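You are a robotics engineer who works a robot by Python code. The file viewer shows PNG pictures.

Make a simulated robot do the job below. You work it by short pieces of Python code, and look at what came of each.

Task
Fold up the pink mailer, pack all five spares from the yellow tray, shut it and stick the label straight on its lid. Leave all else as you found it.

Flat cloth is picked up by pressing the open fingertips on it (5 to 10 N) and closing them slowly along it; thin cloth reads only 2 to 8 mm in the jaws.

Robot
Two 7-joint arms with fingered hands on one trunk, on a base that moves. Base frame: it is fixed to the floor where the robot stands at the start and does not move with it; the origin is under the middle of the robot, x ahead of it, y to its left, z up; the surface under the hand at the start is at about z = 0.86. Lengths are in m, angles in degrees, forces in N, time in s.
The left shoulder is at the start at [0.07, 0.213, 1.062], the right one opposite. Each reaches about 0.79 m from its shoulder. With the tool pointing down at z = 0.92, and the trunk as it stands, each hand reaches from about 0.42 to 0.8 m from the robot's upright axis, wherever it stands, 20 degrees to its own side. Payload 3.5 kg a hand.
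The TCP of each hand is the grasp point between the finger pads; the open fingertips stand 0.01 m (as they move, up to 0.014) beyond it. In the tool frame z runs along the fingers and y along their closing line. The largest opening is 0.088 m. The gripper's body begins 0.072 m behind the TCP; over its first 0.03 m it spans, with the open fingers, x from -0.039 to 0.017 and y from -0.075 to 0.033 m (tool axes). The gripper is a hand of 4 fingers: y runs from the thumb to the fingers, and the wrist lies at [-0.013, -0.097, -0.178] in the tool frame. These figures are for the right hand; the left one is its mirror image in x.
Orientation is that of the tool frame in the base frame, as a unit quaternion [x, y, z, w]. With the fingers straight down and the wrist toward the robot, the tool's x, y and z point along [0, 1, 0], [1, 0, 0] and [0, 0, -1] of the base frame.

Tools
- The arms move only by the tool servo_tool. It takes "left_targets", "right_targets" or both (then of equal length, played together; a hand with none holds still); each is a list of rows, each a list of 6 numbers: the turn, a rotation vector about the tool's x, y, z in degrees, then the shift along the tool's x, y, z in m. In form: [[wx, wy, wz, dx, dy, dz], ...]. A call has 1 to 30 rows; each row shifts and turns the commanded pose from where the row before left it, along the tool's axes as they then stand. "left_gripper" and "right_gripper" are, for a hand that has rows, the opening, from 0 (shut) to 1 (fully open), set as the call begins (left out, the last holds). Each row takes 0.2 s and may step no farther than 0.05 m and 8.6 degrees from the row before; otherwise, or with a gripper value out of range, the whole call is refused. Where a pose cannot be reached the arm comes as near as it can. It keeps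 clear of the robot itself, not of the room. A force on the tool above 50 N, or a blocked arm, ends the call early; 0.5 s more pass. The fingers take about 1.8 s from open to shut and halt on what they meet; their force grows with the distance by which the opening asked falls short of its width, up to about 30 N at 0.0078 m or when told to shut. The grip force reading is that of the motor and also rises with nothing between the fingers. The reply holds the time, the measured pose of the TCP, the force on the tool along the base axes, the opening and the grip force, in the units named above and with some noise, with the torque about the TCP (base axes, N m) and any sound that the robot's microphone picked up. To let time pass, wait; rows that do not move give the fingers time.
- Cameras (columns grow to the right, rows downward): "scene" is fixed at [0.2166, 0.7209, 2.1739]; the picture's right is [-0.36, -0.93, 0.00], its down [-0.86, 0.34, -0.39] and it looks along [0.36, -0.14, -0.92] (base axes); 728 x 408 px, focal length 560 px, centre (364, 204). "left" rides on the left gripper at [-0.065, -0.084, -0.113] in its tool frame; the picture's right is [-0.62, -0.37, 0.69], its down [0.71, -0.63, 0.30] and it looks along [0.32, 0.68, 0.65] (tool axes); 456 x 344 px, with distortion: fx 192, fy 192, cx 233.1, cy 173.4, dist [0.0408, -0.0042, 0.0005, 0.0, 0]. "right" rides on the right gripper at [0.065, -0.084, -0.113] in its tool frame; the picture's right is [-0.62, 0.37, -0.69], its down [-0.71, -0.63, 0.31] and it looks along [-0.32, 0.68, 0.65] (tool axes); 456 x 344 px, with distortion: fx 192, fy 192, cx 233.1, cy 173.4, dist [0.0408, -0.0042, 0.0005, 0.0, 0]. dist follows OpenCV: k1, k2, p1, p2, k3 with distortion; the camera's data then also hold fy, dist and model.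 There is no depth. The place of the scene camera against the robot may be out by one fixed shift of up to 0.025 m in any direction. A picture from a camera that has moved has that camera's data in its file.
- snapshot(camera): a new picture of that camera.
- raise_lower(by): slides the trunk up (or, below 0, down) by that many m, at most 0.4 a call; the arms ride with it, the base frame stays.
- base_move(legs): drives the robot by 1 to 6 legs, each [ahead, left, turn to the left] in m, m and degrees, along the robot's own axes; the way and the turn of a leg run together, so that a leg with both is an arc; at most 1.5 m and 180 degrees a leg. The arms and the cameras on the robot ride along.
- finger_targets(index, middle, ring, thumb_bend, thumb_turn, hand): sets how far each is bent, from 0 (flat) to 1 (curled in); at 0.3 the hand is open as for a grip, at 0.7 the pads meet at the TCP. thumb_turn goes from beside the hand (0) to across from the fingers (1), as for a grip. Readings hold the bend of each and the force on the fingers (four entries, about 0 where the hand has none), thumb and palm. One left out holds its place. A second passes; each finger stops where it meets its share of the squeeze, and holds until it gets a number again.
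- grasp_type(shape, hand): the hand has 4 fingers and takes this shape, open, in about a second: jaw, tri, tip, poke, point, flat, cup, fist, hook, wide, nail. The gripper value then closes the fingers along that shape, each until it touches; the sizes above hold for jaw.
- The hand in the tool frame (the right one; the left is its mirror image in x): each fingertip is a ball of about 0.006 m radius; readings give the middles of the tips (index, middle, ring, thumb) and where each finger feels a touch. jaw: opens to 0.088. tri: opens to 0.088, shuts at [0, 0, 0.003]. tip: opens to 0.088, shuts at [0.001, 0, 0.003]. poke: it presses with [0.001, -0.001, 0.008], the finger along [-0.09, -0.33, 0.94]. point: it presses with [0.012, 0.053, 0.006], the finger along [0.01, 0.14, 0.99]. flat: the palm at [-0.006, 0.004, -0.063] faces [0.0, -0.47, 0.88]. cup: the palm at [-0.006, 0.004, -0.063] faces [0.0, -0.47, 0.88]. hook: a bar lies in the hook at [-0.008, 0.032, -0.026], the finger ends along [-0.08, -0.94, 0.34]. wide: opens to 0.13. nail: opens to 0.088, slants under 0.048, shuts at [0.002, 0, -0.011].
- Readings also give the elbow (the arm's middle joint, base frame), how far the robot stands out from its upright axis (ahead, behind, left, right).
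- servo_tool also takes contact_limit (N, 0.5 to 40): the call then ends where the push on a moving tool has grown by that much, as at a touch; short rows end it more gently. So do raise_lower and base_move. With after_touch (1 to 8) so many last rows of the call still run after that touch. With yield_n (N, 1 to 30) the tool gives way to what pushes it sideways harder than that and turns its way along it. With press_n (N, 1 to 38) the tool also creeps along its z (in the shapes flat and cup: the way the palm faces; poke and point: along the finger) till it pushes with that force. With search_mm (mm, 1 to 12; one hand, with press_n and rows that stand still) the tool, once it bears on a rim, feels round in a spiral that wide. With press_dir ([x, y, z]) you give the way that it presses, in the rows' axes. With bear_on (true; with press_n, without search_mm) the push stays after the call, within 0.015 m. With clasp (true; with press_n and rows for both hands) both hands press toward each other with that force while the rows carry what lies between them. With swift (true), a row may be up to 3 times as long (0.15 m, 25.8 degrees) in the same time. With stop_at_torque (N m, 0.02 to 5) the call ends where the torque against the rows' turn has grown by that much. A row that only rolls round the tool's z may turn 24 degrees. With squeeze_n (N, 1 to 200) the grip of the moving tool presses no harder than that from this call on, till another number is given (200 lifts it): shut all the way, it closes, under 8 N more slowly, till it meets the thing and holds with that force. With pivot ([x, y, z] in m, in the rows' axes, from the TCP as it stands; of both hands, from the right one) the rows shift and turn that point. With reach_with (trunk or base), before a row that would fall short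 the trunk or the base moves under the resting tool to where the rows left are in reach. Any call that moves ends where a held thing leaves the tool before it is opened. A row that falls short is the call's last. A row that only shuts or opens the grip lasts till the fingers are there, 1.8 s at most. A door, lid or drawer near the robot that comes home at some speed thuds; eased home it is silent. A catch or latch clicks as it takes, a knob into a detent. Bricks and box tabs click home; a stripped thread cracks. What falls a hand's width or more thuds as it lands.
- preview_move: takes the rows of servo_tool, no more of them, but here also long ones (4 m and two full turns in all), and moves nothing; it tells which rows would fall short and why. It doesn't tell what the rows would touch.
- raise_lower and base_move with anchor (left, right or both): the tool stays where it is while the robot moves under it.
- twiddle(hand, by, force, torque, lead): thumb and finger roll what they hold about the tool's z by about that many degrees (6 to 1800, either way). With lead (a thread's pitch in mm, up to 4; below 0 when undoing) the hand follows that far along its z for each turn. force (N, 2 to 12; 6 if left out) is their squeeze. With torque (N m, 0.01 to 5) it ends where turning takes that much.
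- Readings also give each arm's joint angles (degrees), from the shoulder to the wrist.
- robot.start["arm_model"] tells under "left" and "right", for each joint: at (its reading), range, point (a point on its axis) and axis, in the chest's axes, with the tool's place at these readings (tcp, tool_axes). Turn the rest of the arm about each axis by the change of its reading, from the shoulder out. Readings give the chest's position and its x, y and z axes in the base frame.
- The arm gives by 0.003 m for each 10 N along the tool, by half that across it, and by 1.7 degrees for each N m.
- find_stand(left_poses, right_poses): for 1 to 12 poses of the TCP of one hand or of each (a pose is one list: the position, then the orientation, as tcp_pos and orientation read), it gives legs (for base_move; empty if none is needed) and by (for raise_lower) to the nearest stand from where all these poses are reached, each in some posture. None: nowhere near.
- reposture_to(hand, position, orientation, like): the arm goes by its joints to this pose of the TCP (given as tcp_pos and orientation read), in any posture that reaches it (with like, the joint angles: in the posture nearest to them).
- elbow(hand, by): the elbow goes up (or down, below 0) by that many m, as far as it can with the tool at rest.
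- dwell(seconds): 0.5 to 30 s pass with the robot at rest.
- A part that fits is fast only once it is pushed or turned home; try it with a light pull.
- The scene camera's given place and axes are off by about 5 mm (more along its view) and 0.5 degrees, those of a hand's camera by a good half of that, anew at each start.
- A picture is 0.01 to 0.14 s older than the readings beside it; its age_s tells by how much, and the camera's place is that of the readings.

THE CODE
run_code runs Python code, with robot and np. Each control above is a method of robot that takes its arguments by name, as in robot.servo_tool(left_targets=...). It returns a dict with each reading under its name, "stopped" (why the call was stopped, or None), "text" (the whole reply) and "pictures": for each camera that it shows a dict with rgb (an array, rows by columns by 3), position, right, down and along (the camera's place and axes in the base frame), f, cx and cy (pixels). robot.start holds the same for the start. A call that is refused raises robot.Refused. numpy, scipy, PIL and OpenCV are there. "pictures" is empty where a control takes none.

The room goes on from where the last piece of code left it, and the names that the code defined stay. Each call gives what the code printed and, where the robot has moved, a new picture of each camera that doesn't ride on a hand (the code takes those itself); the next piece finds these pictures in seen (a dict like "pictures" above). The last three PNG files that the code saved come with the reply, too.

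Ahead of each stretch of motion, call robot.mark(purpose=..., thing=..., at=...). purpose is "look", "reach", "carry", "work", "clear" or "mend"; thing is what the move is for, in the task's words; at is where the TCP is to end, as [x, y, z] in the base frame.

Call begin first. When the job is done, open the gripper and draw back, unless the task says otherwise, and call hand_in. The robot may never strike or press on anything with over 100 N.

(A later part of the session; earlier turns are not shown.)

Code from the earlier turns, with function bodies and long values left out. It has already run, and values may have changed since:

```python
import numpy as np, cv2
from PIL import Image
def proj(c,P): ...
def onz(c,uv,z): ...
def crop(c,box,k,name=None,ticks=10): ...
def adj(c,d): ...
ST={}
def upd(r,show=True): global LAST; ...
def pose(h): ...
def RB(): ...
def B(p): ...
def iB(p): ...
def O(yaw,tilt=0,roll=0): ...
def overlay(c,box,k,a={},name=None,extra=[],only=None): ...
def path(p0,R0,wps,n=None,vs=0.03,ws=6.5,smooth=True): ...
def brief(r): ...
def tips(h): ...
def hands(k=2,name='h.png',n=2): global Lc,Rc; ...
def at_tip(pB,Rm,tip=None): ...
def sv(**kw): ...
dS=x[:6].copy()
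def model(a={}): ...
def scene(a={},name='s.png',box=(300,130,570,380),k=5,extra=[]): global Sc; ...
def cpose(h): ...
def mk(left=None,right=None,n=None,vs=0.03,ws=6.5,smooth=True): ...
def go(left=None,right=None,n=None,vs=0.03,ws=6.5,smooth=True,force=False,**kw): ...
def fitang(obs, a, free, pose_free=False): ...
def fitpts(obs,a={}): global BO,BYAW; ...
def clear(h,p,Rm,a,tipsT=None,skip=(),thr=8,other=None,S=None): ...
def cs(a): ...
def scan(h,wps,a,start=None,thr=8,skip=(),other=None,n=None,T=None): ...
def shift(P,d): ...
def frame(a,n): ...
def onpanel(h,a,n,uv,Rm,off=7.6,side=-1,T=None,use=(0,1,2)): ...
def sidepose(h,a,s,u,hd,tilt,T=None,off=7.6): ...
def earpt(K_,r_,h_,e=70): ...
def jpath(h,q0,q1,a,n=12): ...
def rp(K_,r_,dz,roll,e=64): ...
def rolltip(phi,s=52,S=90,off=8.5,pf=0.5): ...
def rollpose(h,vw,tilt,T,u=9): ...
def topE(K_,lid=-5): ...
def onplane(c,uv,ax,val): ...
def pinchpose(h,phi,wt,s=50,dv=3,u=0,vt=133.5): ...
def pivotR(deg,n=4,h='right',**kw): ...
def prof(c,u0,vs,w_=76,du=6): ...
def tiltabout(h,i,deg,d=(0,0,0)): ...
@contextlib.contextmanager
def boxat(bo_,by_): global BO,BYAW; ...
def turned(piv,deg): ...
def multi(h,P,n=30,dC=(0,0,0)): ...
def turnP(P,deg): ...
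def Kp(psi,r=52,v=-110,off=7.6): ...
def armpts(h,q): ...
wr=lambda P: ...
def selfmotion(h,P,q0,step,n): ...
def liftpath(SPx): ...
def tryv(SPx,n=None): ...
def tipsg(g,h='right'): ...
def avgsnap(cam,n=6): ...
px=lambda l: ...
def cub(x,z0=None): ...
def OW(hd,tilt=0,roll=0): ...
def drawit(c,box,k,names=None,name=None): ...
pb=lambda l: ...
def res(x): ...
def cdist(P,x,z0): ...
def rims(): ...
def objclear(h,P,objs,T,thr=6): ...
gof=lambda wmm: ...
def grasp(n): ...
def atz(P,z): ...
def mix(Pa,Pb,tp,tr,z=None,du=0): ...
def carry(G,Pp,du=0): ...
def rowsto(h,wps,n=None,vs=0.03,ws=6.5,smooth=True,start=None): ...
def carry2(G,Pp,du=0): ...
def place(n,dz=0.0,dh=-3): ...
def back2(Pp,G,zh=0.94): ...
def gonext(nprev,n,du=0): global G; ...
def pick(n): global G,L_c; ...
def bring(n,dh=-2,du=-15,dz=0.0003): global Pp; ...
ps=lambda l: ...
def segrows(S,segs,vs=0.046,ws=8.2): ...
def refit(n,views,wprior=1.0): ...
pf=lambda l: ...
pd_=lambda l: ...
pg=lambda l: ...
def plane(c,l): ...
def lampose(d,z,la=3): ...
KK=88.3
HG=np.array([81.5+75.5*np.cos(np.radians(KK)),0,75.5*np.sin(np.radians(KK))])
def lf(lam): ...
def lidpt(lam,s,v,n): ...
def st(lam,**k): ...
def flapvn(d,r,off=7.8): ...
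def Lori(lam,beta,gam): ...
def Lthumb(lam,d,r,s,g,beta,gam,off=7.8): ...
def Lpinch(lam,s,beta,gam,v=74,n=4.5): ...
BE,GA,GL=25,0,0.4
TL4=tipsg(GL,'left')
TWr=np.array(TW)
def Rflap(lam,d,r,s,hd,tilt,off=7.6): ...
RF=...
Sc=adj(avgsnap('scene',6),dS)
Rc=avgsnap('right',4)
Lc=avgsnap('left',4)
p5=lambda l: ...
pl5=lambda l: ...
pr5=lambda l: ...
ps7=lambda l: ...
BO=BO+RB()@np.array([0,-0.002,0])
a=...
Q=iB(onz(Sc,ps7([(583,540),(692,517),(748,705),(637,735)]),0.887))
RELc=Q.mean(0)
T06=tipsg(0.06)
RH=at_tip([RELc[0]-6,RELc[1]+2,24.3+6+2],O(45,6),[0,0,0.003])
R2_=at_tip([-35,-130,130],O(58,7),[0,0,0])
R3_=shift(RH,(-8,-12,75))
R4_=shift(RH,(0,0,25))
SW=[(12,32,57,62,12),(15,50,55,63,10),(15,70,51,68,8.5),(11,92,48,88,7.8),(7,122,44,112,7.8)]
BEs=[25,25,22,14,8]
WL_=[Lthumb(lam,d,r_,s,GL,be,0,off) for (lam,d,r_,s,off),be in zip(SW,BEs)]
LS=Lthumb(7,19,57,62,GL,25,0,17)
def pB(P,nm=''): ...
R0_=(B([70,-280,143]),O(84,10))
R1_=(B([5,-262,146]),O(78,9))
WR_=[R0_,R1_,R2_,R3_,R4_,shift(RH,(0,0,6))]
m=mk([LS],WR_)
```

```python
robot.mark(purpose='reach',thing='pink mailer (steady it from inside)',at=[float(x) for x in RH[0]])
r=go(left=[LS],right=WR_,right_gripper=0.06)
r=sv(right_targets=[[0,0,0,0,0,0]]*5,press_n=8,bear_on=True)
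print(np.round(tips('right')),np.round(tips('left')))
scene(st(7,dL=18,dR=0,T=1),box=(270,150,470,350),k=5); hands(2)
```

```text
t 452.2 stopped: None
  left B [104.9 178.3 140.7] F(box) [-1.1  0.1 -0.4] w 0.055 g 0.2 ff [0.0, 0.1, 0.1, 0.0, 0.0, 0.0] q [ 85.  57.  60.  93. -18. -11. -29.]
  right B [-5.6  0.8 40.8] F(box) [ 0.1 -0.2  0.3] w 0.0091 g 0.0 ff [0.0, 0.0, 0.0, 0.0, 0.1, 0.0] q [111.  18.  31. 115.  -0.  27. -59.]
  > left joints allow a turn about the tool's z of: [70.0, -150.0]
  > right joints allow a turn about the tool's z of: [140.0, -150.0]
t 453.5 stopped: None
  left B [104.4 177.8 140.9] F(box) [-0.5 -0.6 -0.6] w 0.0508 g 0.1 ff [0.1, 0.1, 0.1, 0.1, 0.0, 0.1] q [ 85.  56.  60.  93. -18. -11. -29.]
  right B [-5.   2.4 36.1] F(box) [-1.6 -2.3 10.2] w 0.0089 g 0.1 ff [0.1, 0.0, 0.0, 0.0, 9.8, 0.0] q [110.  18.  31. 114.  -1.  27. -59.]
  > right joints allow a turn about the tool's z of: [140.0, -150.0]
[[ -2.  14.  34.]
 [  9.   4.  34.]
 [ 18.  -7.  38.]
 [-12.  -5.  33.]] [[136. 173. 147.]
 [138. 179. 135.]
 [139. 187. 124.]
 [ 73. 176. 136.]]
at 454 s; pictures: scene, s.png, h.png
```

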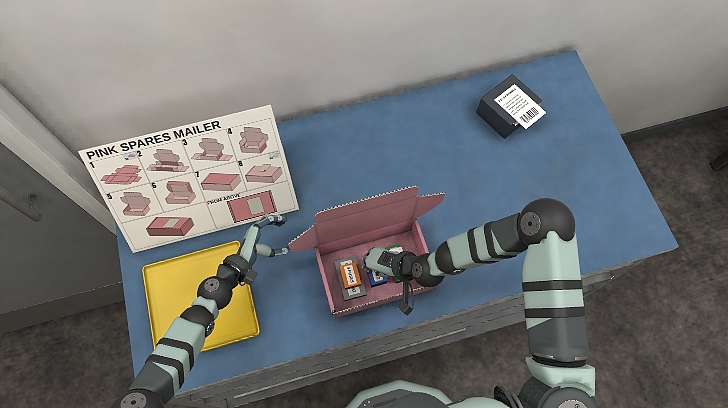

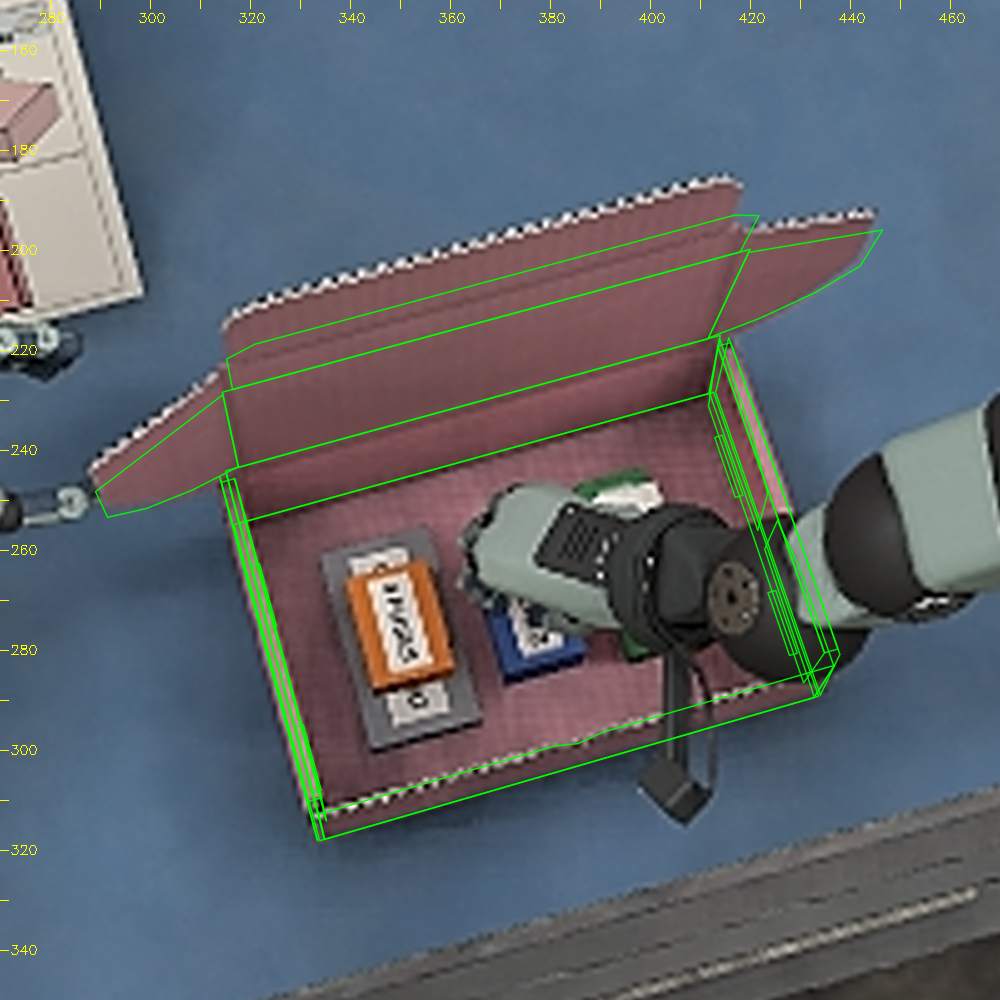

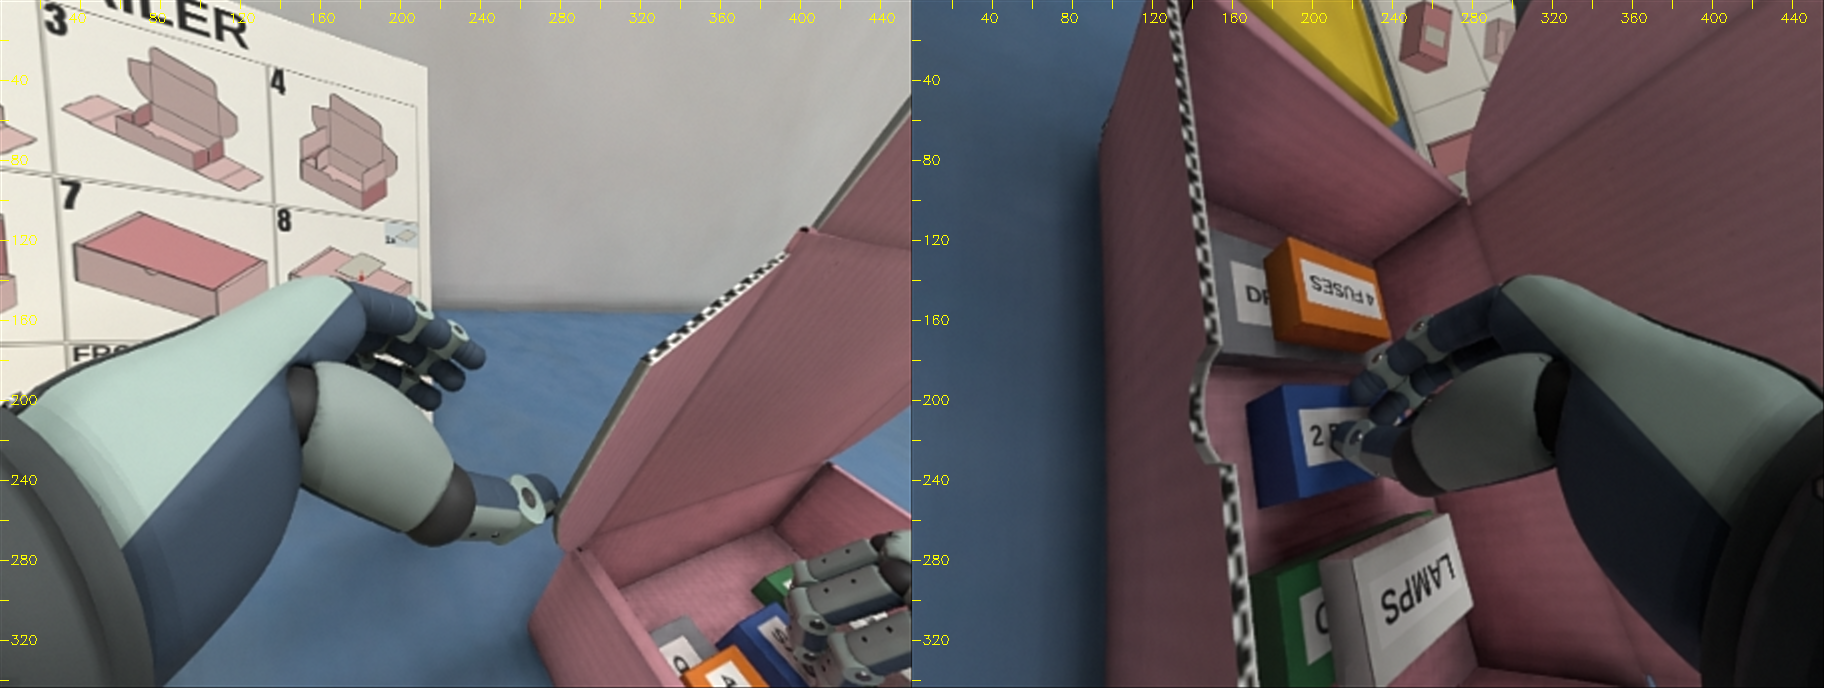

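```python
obs=[(Sc,'T',2,(417.5,187)),(Sc,'T',3,(317,212.5)),(Sc,'dL',4,(288,244)),(Sc,'dR',4,(444.5,193)),(Lc,'dL',4,(322,180)),(Lc,'dL',5,(396,124))]
a=fitang(obs,st(3,dL=18,dR=0,T=1),['lid','dL','dR','T'])
print('lam',a['lid']-90+KK)
overlay(Sc,(270,150,470,350),5,a,name='s.png'); overlay(Lc,(150,40,456,344),3,a,name='h.png')
```

```text
{'K': 88.3, 'lid': 5.6, 'eKR': 90, 'eKL': 90, 'dL': 15.9, 'dR': -0.8, 'F': 87.5, 'eFL': 90, 'SL': 90, 'pL': 90, 'IL': 90, 'T': 0.3, 'eFR': 90, 'SR': 90, 'pR': 90, 'IR': 90} shift [] res [-2.6  0.1  2.2  0.2 -0.4  0.2  0.8 -0.3 -5.2  7.6 -4.8  5.2]
lam 3.8999999999999915
at 454 s; pictures: s.png, h.png
```

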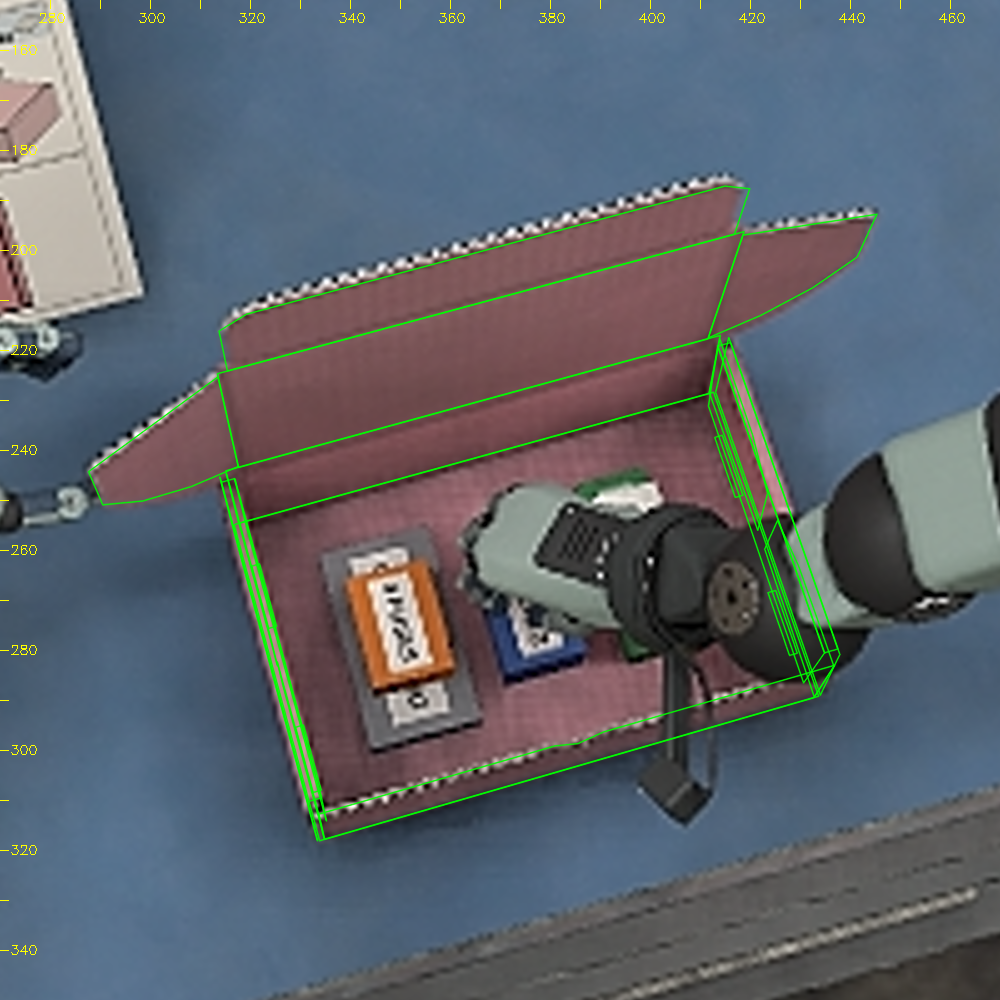

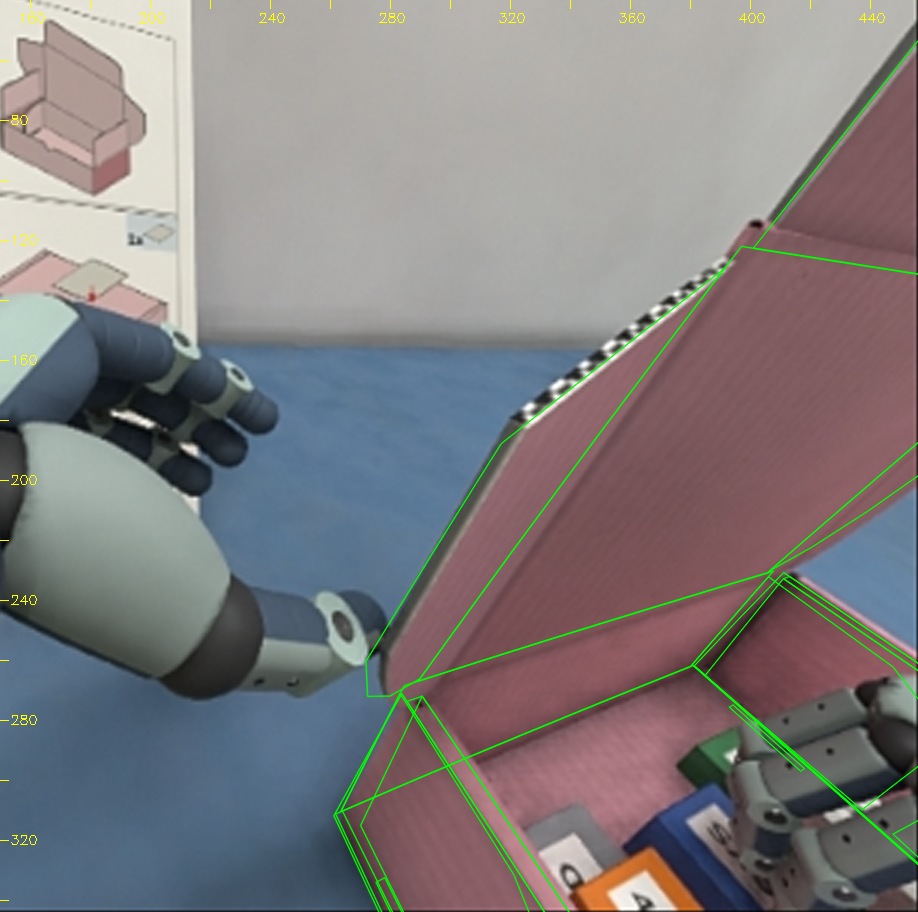

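```python
def lidco(p,lam):
    es,en=lf(lam); d=np.array(p)-HG; return np.round([d@es,d[1],d@en],1)
LP=Lpinch(6,122,5,0,v=86)
for i,(w,lam,d) in enumerate(zip(WL_+[LP],(11,13,14,11,7,6),(32,55,78,100,122,140))):
    T=iB(w[0]+tipsg(0.4,'left')@w[1].T); print(i,np.round(T[3]),'lid co th',lidco(T[3],lam),'f',lidco(T[0],lam),lidco(T[2],lam))
    print('    ',clear('left',*w,st(lam,dL=d,dR=0,T=0),tipsT=tipsg(0.4,'left'),thr=10,other=('right',*pose('right'))))
    print('    R:',clear('right',*pose('right'),st(lam+4,dL=d,dR=0,T=0),thr=15))
m=mk(WL_+[LP],None,vs=0.012,ws=4); print(len(m['left_targets']),robot.preview_move(**m)['text'])
```

```text
0 [ 51. 171. 132.] lid co th [ 61.6 171.1  21.1] f [ 67.2 168.7 -44.2] [ 43.  183.  -44.6]
     {'dL:th': 4}
    R: {}
1 [ 33. 159. 127.] lid co th [ 61.7 159.4  37.9] f [ 68.4 157.  -27.3] [ 44.2 171.3 -28.2]
     {'dL:th': 6}
    R: {}
2 [ 23. 142. 129.] lid co th [ 67.2 141.8  46.2] f [ 72.9 139.7 -19.1] [ 47.9 152.7 -19.5]
     {'dL:th': 8}
    R: {}
3 [ 20. 123. 153.] lid co th [ 88.  122.5  48.2] f [ 92.8 121.  -17.2] [ 66.3 130.4 -17.2]
     {'dL:th': 7}
    R: {}
4 [ 29. 100. 182.] lid co th [112.   99.7  41.4] f [116.9  98.7 -24. ] [ 89.6 105.3 -24. ]
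     {'dL:th': 0}
    R: {}
5 [ 34.  87. 193.] lid co th [122.1  86.7  37.2] f [127.   86.  -28.2] [ 99.4  91.1 -28.2]
     {'dL:th': 2}
    R: {}
14 every row is in reach
left fingertips at the last pose, as now bent (base frame): [[0.642, 0.626, 1.068], [0.644, 0.628, 1.054], [0.645, 0.631, 1.04], [0.579, 0.634, 1.056]]
at 454 s; pictures: scene
```

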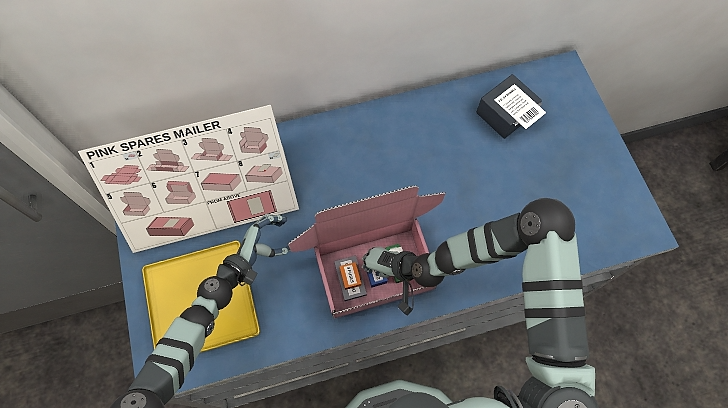

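```python
WL_=[Lthumb(12,30,54,64,0.4,25,0),Lthumb(13,55,52,68,0.4,24,0),Lthumb(11,78,50,74,0.4,20,0),Lthumb(8,100,48,92,0.4,14,0),Lthumb(6,122,45,112,0.4,8,0)]
LP=Lpinch(6,122,5,0,v=80)
for i,(w,lam,d) in enumerate(zip(WL_+[LP],(12,13,11,8,6,6),(30,55,78,100,122,145))):
    T=iB(w[0]+tipsg(0.4,'left')@w[1].T); print(i,np.round(T[3]),lidco(T[3],lam),clear('left',*w,st(lam,dL=d,dR=0,T=0),tipsT=tipsg(0.4,'left'),thr=10,other=('right',*pose('right'))))
robot.mark(purpose='work',thing='left dust flap of the pink mailer',at=[float(x) for x in LP[0]])
r=go(left=WL_+[LP],vs=0.012,ws=4)
print(np.round(tips('left')))
scene(st(4,dL=140,dR=0,T=1),box=(270,150,470,350),k=5); hands(2)
```

```text
0 [ 51. 167. 134.] [ 64.  167.1  20.2] {'dL:th': 0}
1 [ 31. 153. 133.] [ 68.  152.6  38.1] {'dL:th': 1}
2 [ 23. 134. 139.] [ 74.  134.4  47.3] {'dL:th': 1}
3 [ 23. 116. 160.] [ 92.  115.7  48.6] {'lid:f0': 10, 'dL:f0': 10, 'dL:th': 1}
4 [ 30.  99. 182.] [112.   99.2  42.3] {'dL:th': 1}
5 [ 34.  81. 193.] [122.1  80.7  37.2] {'dL:th': 3}
t 456.8 stopped: None
  left B [ 66.9  82.4 195.4] F(box) [ 1.   0.8 -1.7] w 0.038 g 1.7 ff [0.7, 0.5, 1.2, 0.1, 1.8, 0.1] q [ 77.  51.  66. 103. -31.  -3. -24.]
  right B [-5.2  1.6 38.8] F(box) [ 0.2 -2.3  9.4] w 0.0075 g 0.1 ff [0.0, 0.0, 0.1, 0.0, 8.2, 0.1] q [110.  18.  31. 114.  -1.  27. -59.]
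  > left joints allow a turn about the tool's z of: [80.0, -220.0]
[[ 92.  78. 203.]
 [ 93.  80. 189.]
 [ 92.  84. 175.]
 [ 42.  81. 191.]]
at 457 s; pictures: scene, s.png, h.png
```

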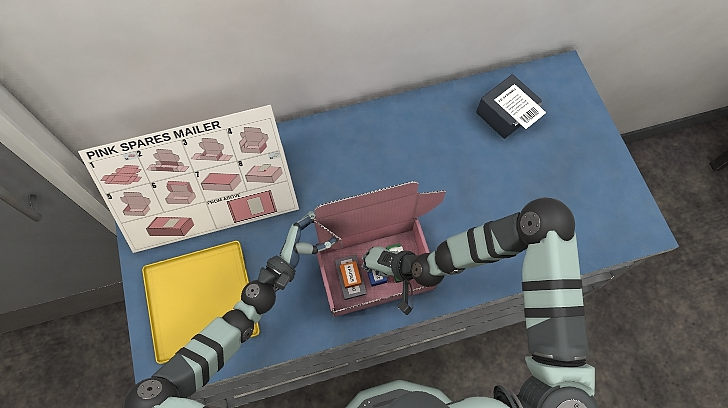

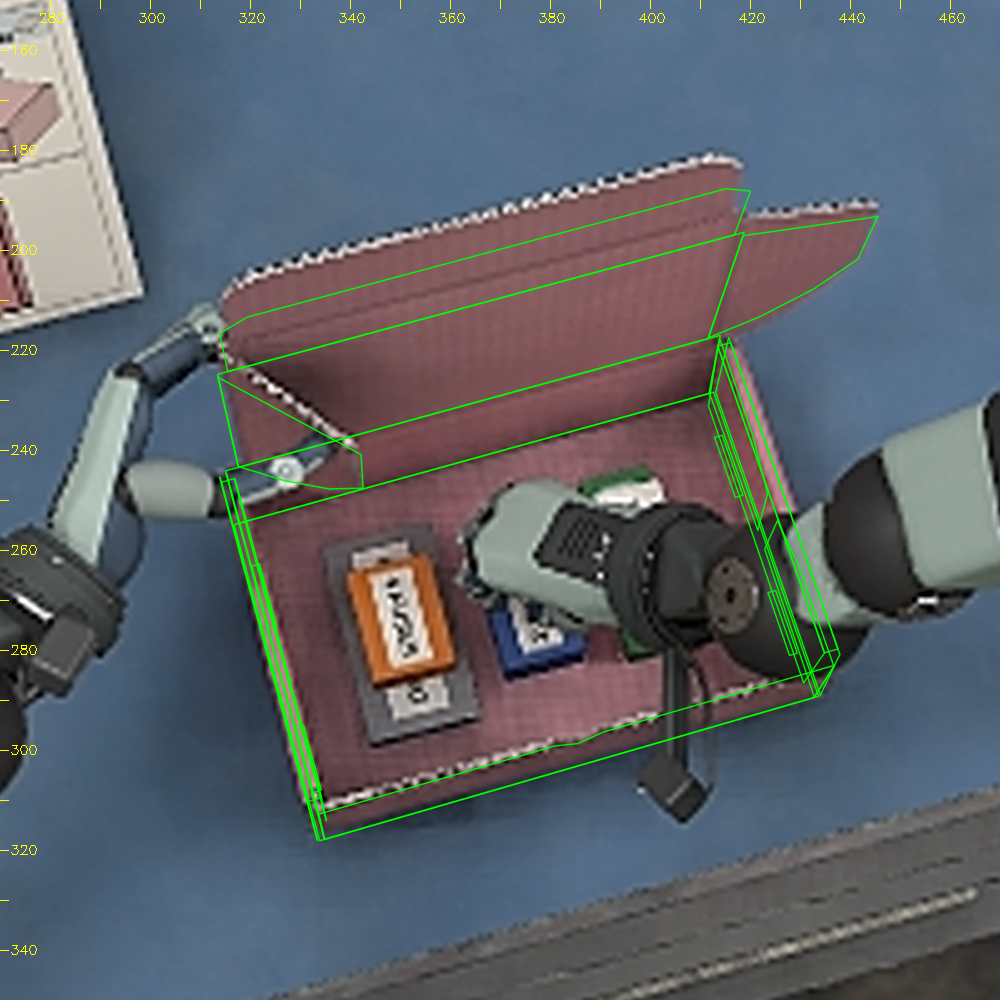

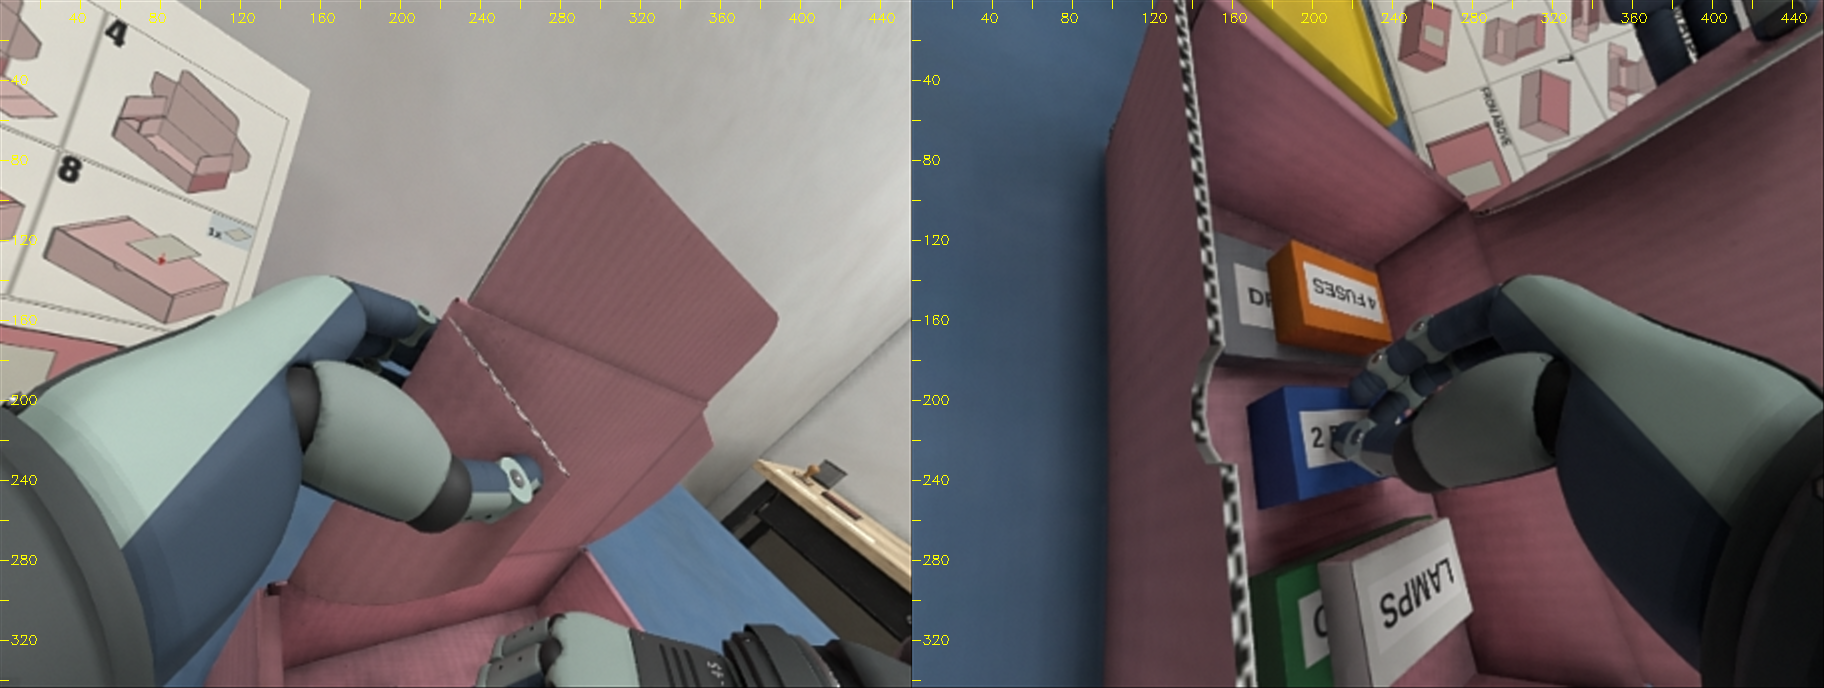

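```python
r=sv(left_targets=[[0,0,0,0,0,0]],left_gripper=0.0,squeeze_n=15)
print(np.round(tips('left')))
if ST['left_width']<0.02:
    pd=pose('left')[1].T@RB()@(-lf(6)[0]); print(pd)
    r=sv(left_targets=[[0,0,0,0,0,0]]*4,press_n=9,press_dir=[float(x) for x in pd],bear_on=True)
    print(np.round(tips('left')))
scene(st(6,dL=172,dR=0,T=1),box=(270,150,470,350),k=5); hands(2)
```

```text
t 457.5 stopped: None
  left B [ 66.9  83.2 196.7] F(box) [ 0.6  1.1 -1.6] w 0.0282 g 12.6 ff [2.4, 0.9, 0.1, 0.0, 2.4, 0.0] q [ 77.  51.  66. 103. -31.  -3. -24.]
  right B [-4.9  1.1 38.3] F(box) [ 0.1 -1.7  6. ] w 0.0099 g 0.1 ff [0.1, 0.1, 0.0, 0.0, 6.9, 0.0] q [110.  18.  31. 114.  -1.  27. -59.]
  > left joints allow a turn about the tool's z of: [80.0, -220.0]
[[ 86.  80. 203.]
 [ 87.  80. 190.]
 [ 91.  85. 176.]
 [ 54.  81. 195.]]
at 458 s; pictures: scene, s.png, h.png
```

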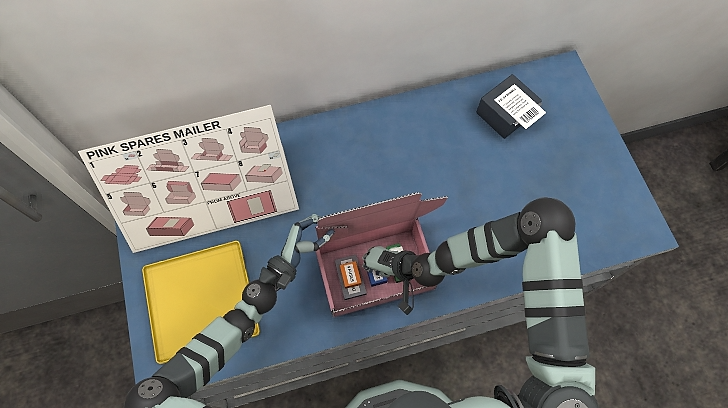

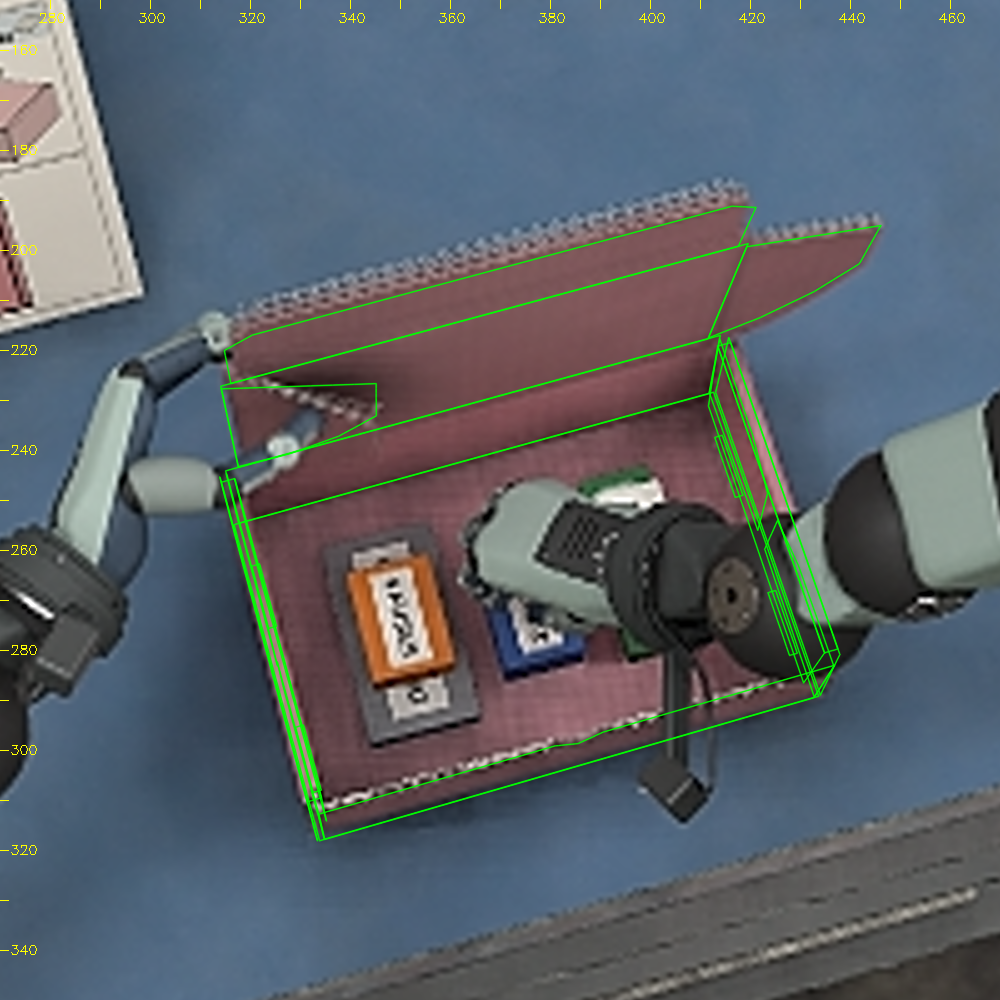

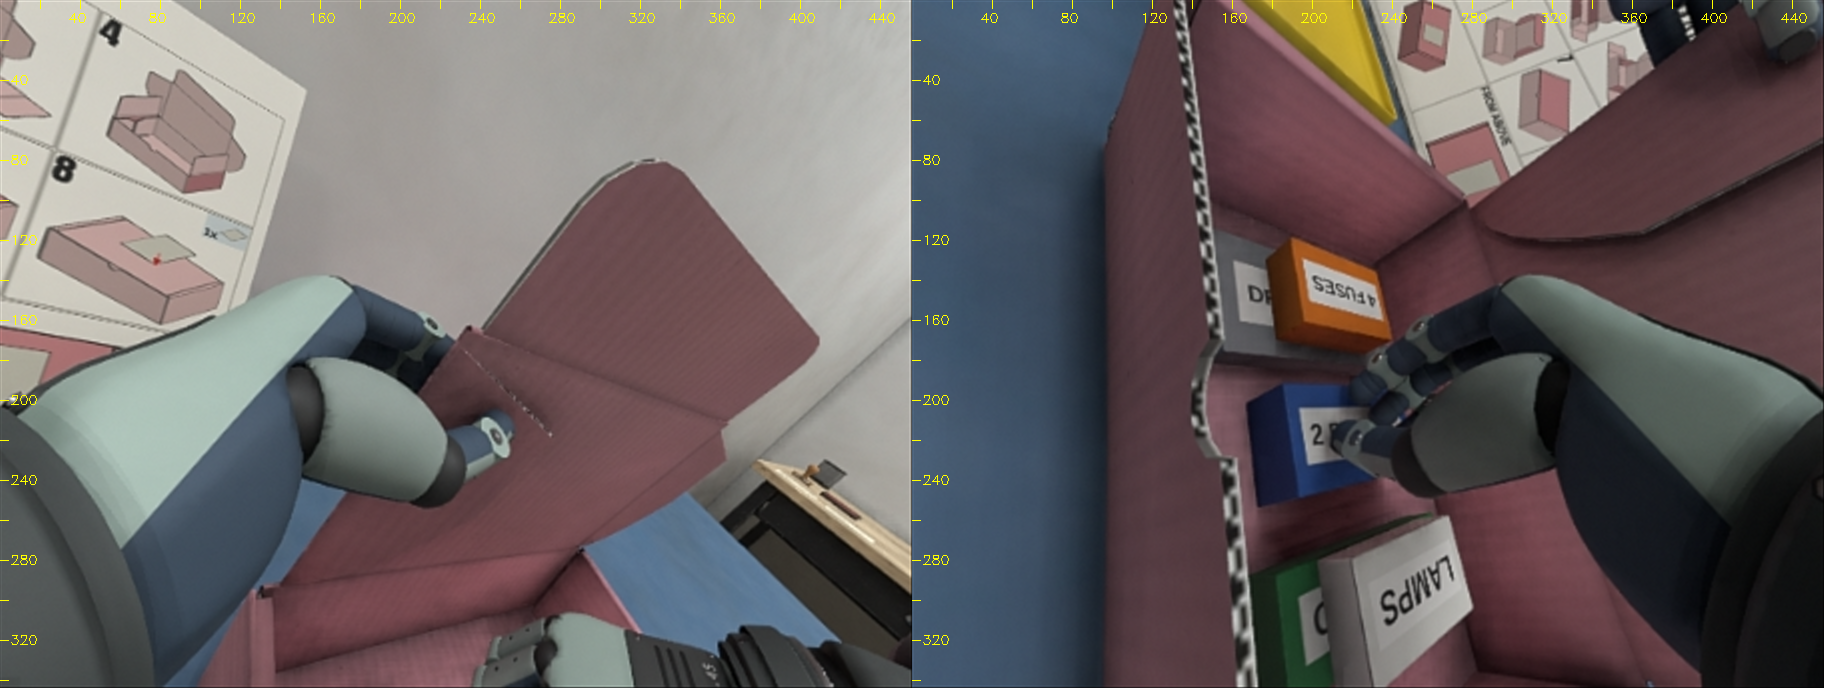

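```python
r=robot.snapshot(camera='left'); print([k for k in r.keys()]); 
if 'left_width' in r: upd(r,False); brief(r); print(np.round(tips('left')))
scene(st(6,dL=172,dR=0,T=1),box=(270,150,470,350),k=5); hands(2)
```

```text
['stopped', 'text', 'taken', 'pictures']
at 458 s; pictures: s.png, h.png
```

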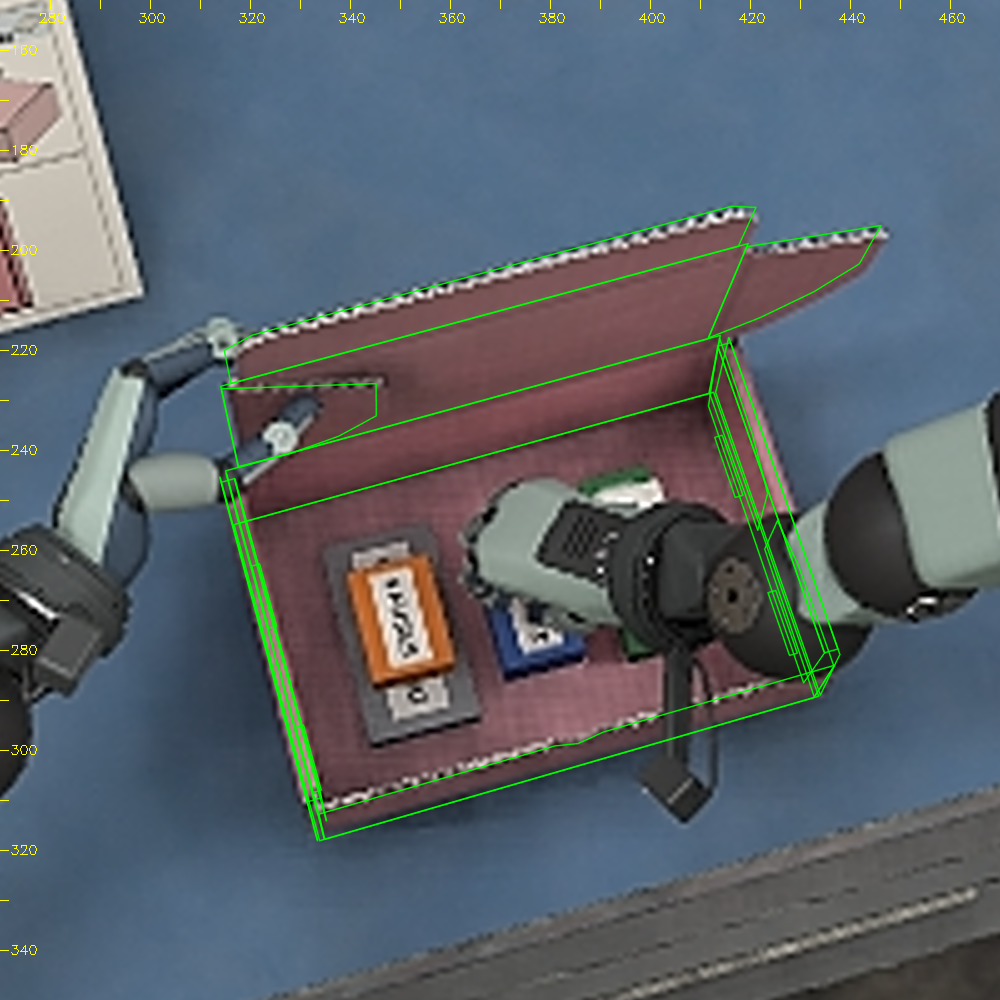

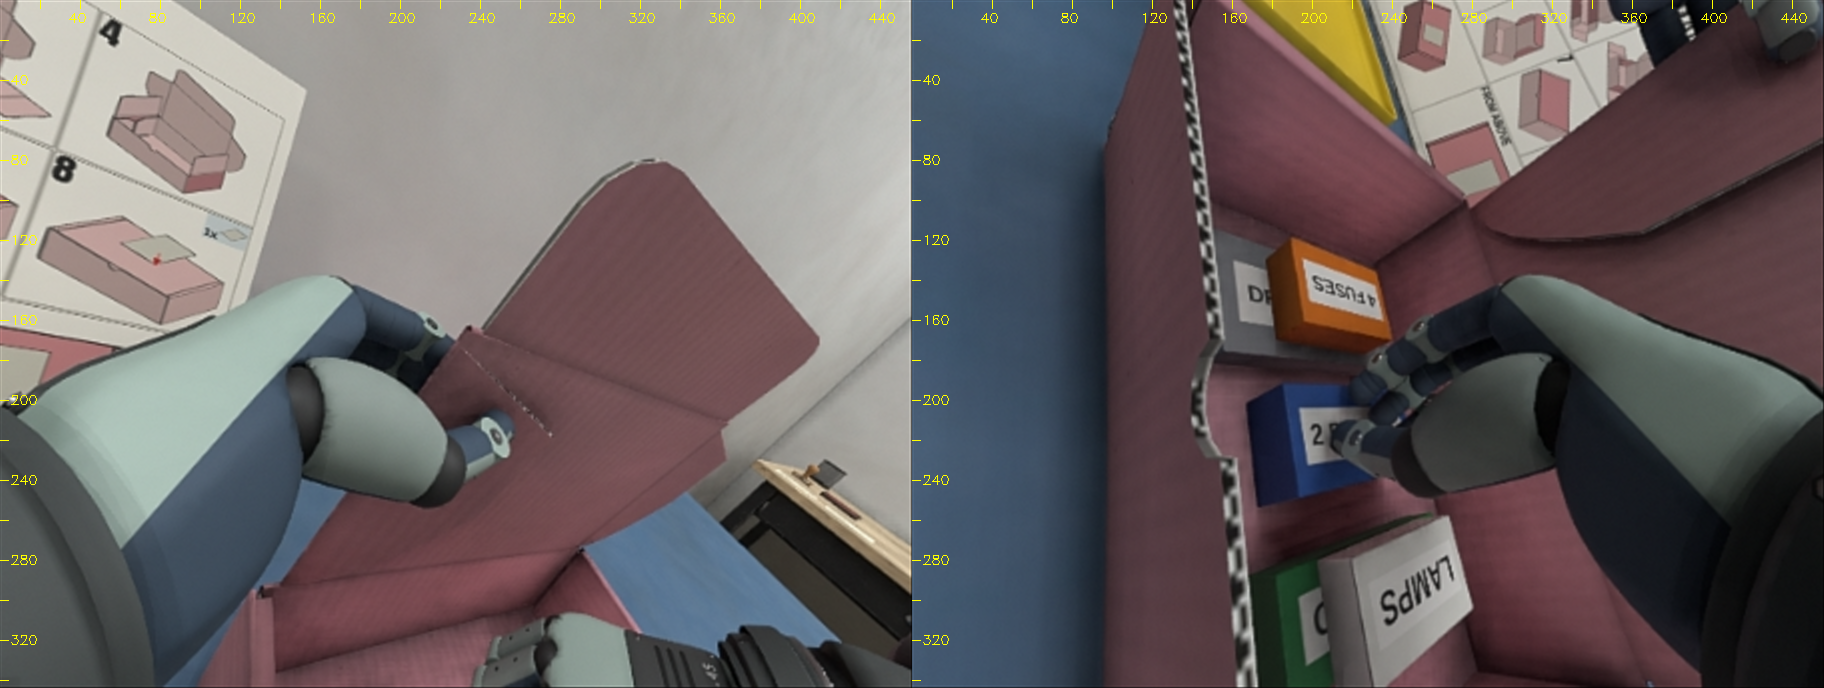

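```python
print(len(RF))
for i,w in enumerate(RF):
    if isinstance(w,tuple) and len(w)==2 and hasattr(w[0],'shape'):
        pB(w,'RF%d'%i); print('    tips',np.round(iB(w[0]+TWr@w[1].T)).tolist())
    else: print(w)
print(TWr)
Sc=adj(avgsnap('scene',6),dS)
crop(Sc,(300,280,370,330),14,'c1.png'); crop(Sc,(395,255,465,305),14,'c2.png')
M=model(st(6.5,dL=170,dR=0,T=0))
for n,i in (('SL',1),('SL',2),('SR',1),('SR',2),('SL',0),('SR',0),('F',1),('F',5)): print(n,i,np.round(M[n][i]),np.round(proj(Sc,B(M[n][i]))[0],1))
```

```text
7
(0, 0, 52, 92, 94, 10)
(0, 30, 52, 92, 92, 10)
(0, 60, 50, 94, 90, 10)
(0, 88, 46, 96, 88, 10)
(4, 106, 44, 98, 88, 10)
(22, 108, 42, 102, 88, 10)
(42, 108, 40, 106, 88, 10)
[[ 0.0059  0.0711 -0.0123]
 [-0.0095  0.0711 -0.0103]
 [-0.0234  0.0714 -0.0138]
 [-0.0001 -0.0708 -0.0132]]
SL 1 [-81. 126.  76.] [331.7 311.4]
SL 2 [ 81. 126.  76.] [313.9 245.3]
SR 1 [ -81. -126.   76.] [437.9 280.8]
SR 2 [  81. -126.   76.] [415.7 217.4]
SL 0 [-81. 126.   0.] [333.4 318.1]
SR 0 [ -81. -126.    0.] [434.  288.9]
F 1 [ -85. -123.   74.] [436.8 283. ]
F 5 [-85. 123.  74.] [333.7 312.7]
at 458 s; pictures: c1.png, c2.png
```

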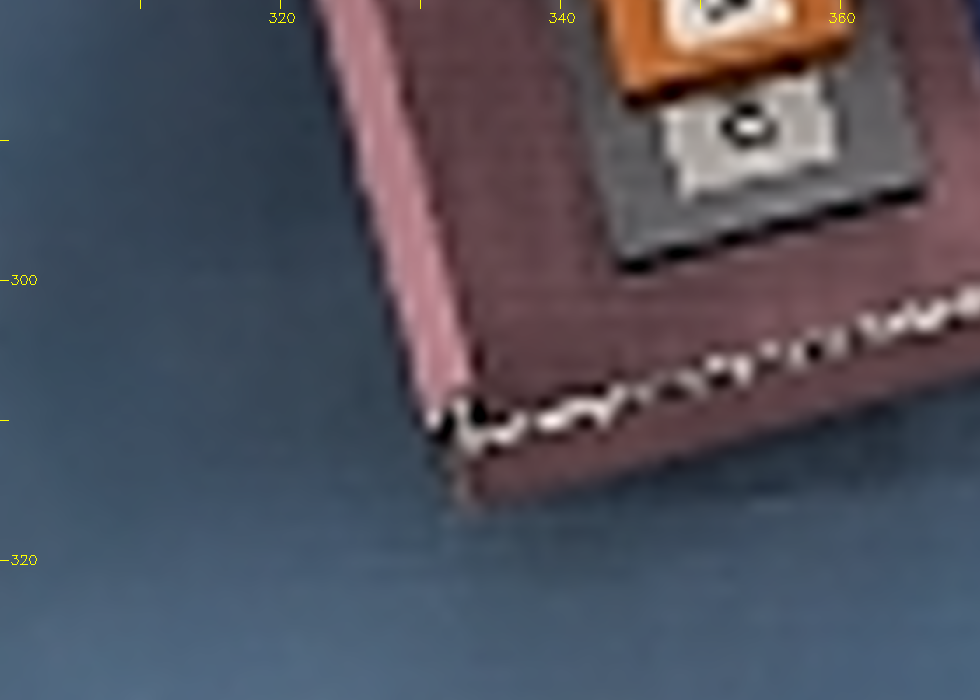

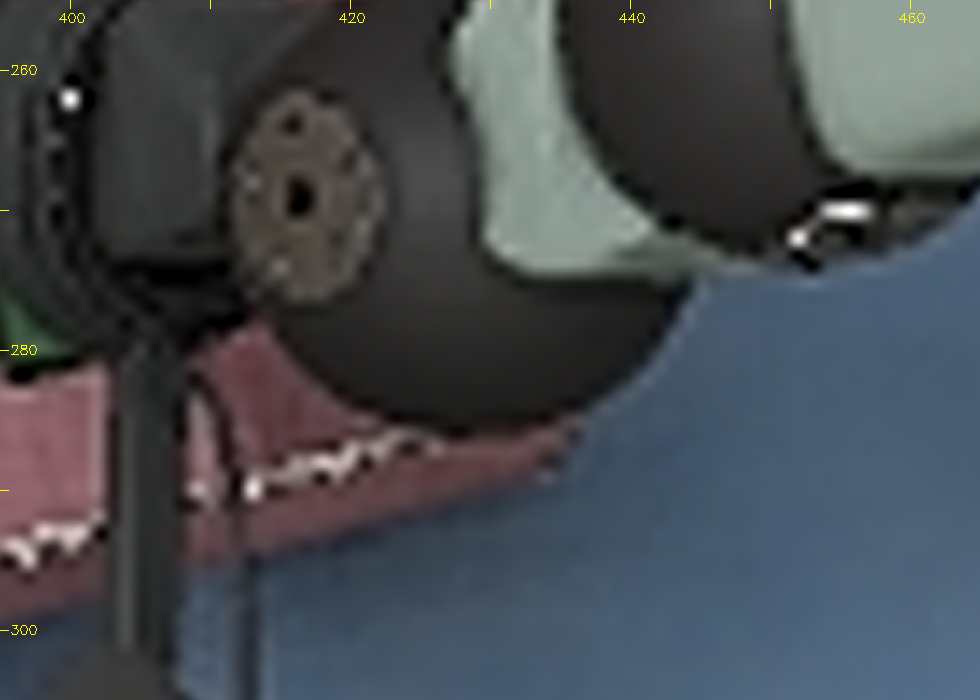

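```python
fitpts([(Sc,(-81.2,126,0),(333.1,316.7)),(Sc,(-81.2,-126,0),(433.8,289.3)),(Sc,(-81.2,126,76.5),(330.9,310.3))])
LAM=7
a=st(LAM,dL=170,dR=0,T=0)
overlay(Sc,(270,150,470,350),5,a,name='s.png')
RS=Rflap(LAM,-8,55,92,92,10)
pB(RS,'RS'); print(np.round(iB(RS[0]+TWr@RS[1].T)))
WR_=[(B([-10,-3,115]),O(45,6)),(B([-35,-130,135]),O(58,7)),(B([0,-275,146]),O(78,9)),(B([85,-290,143]),O(88,10)),shift(RS,(12,-12,0)),RS]
S0=cpose('right'); PP=path(*S0,WR_,None,0.03,6.5,True); print(len(PP))
for i,(p,Rm) in enumerate(PP):
    g=min(1,0.06+((i+1)*0.2)/1.8)
    print('  ',i,round(g,2),np.round(iB(p)),clear('right',p,Rm,a,tipsT=tipsg(g),thr=18,other=('left',*pose('left'))))
print(robot.preview_move(**mk(None,WR_))['text'])
```

```text
BO [0.537  0.5502 0.863 ] -6.348119586859433 res [-0.3  0.2  0.  -0.   0.2 -0.2]
RS tcp [  97. -237.  144.] x [-1.   -0.03  0.  ] y [-0.03  0.98  0.17] z [-0.01  0.17 -0.98]
[[  89. -170.  169.]
 [ 104. -169.  167.]
 [ 118. -169.  170.]
 [  99. -309.  145.]]
19
   0 0.17 [-7.  1. 47.] {}
   1 0.28 [-8. -1. 75.] {}
   2 0.39 [-10.  -2. 104.] {}
   3 0.5 [-13. -20. 118.] {}
   4 0.62 [-19. -47. 122.] {}
   5 0.73 [-24. -75. 126.] {}
   6 0.84 [ -30. -103.  131.] {}
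   7 0.95 [ -35. -130.  135.] {}
   8 1 [ -28. -158.  137.] {}
   9 1 [ -22. -186.  139.] {}
   10 1 [ -15. -213.  141.] {}
   11 1 [  -8. -241.  143.] {}
   12 1 [  -2. -269.  146.] {}
   13 1 [  22. -279.  145.] {}
   14 1 [  50. -284.  144.] {}
   15 1 [  78. -289.  143.] {}
   16 1 [  96. -272.  144.] {}
   17 1 [ 107. -248.  144.] {}
   18 1 [  97. -237.  144.] {'dR:f0': 10}
every row is in reach
right fingertips at the last pose, as now bent (base frame): [[0.603, 0.314, 1.006], [0.617, 0.313, 1.006], [0.631, 0.312, 1.009], [0.607, 0.294, 1.004]]
at 458 s; pictures: scene, s.png
```

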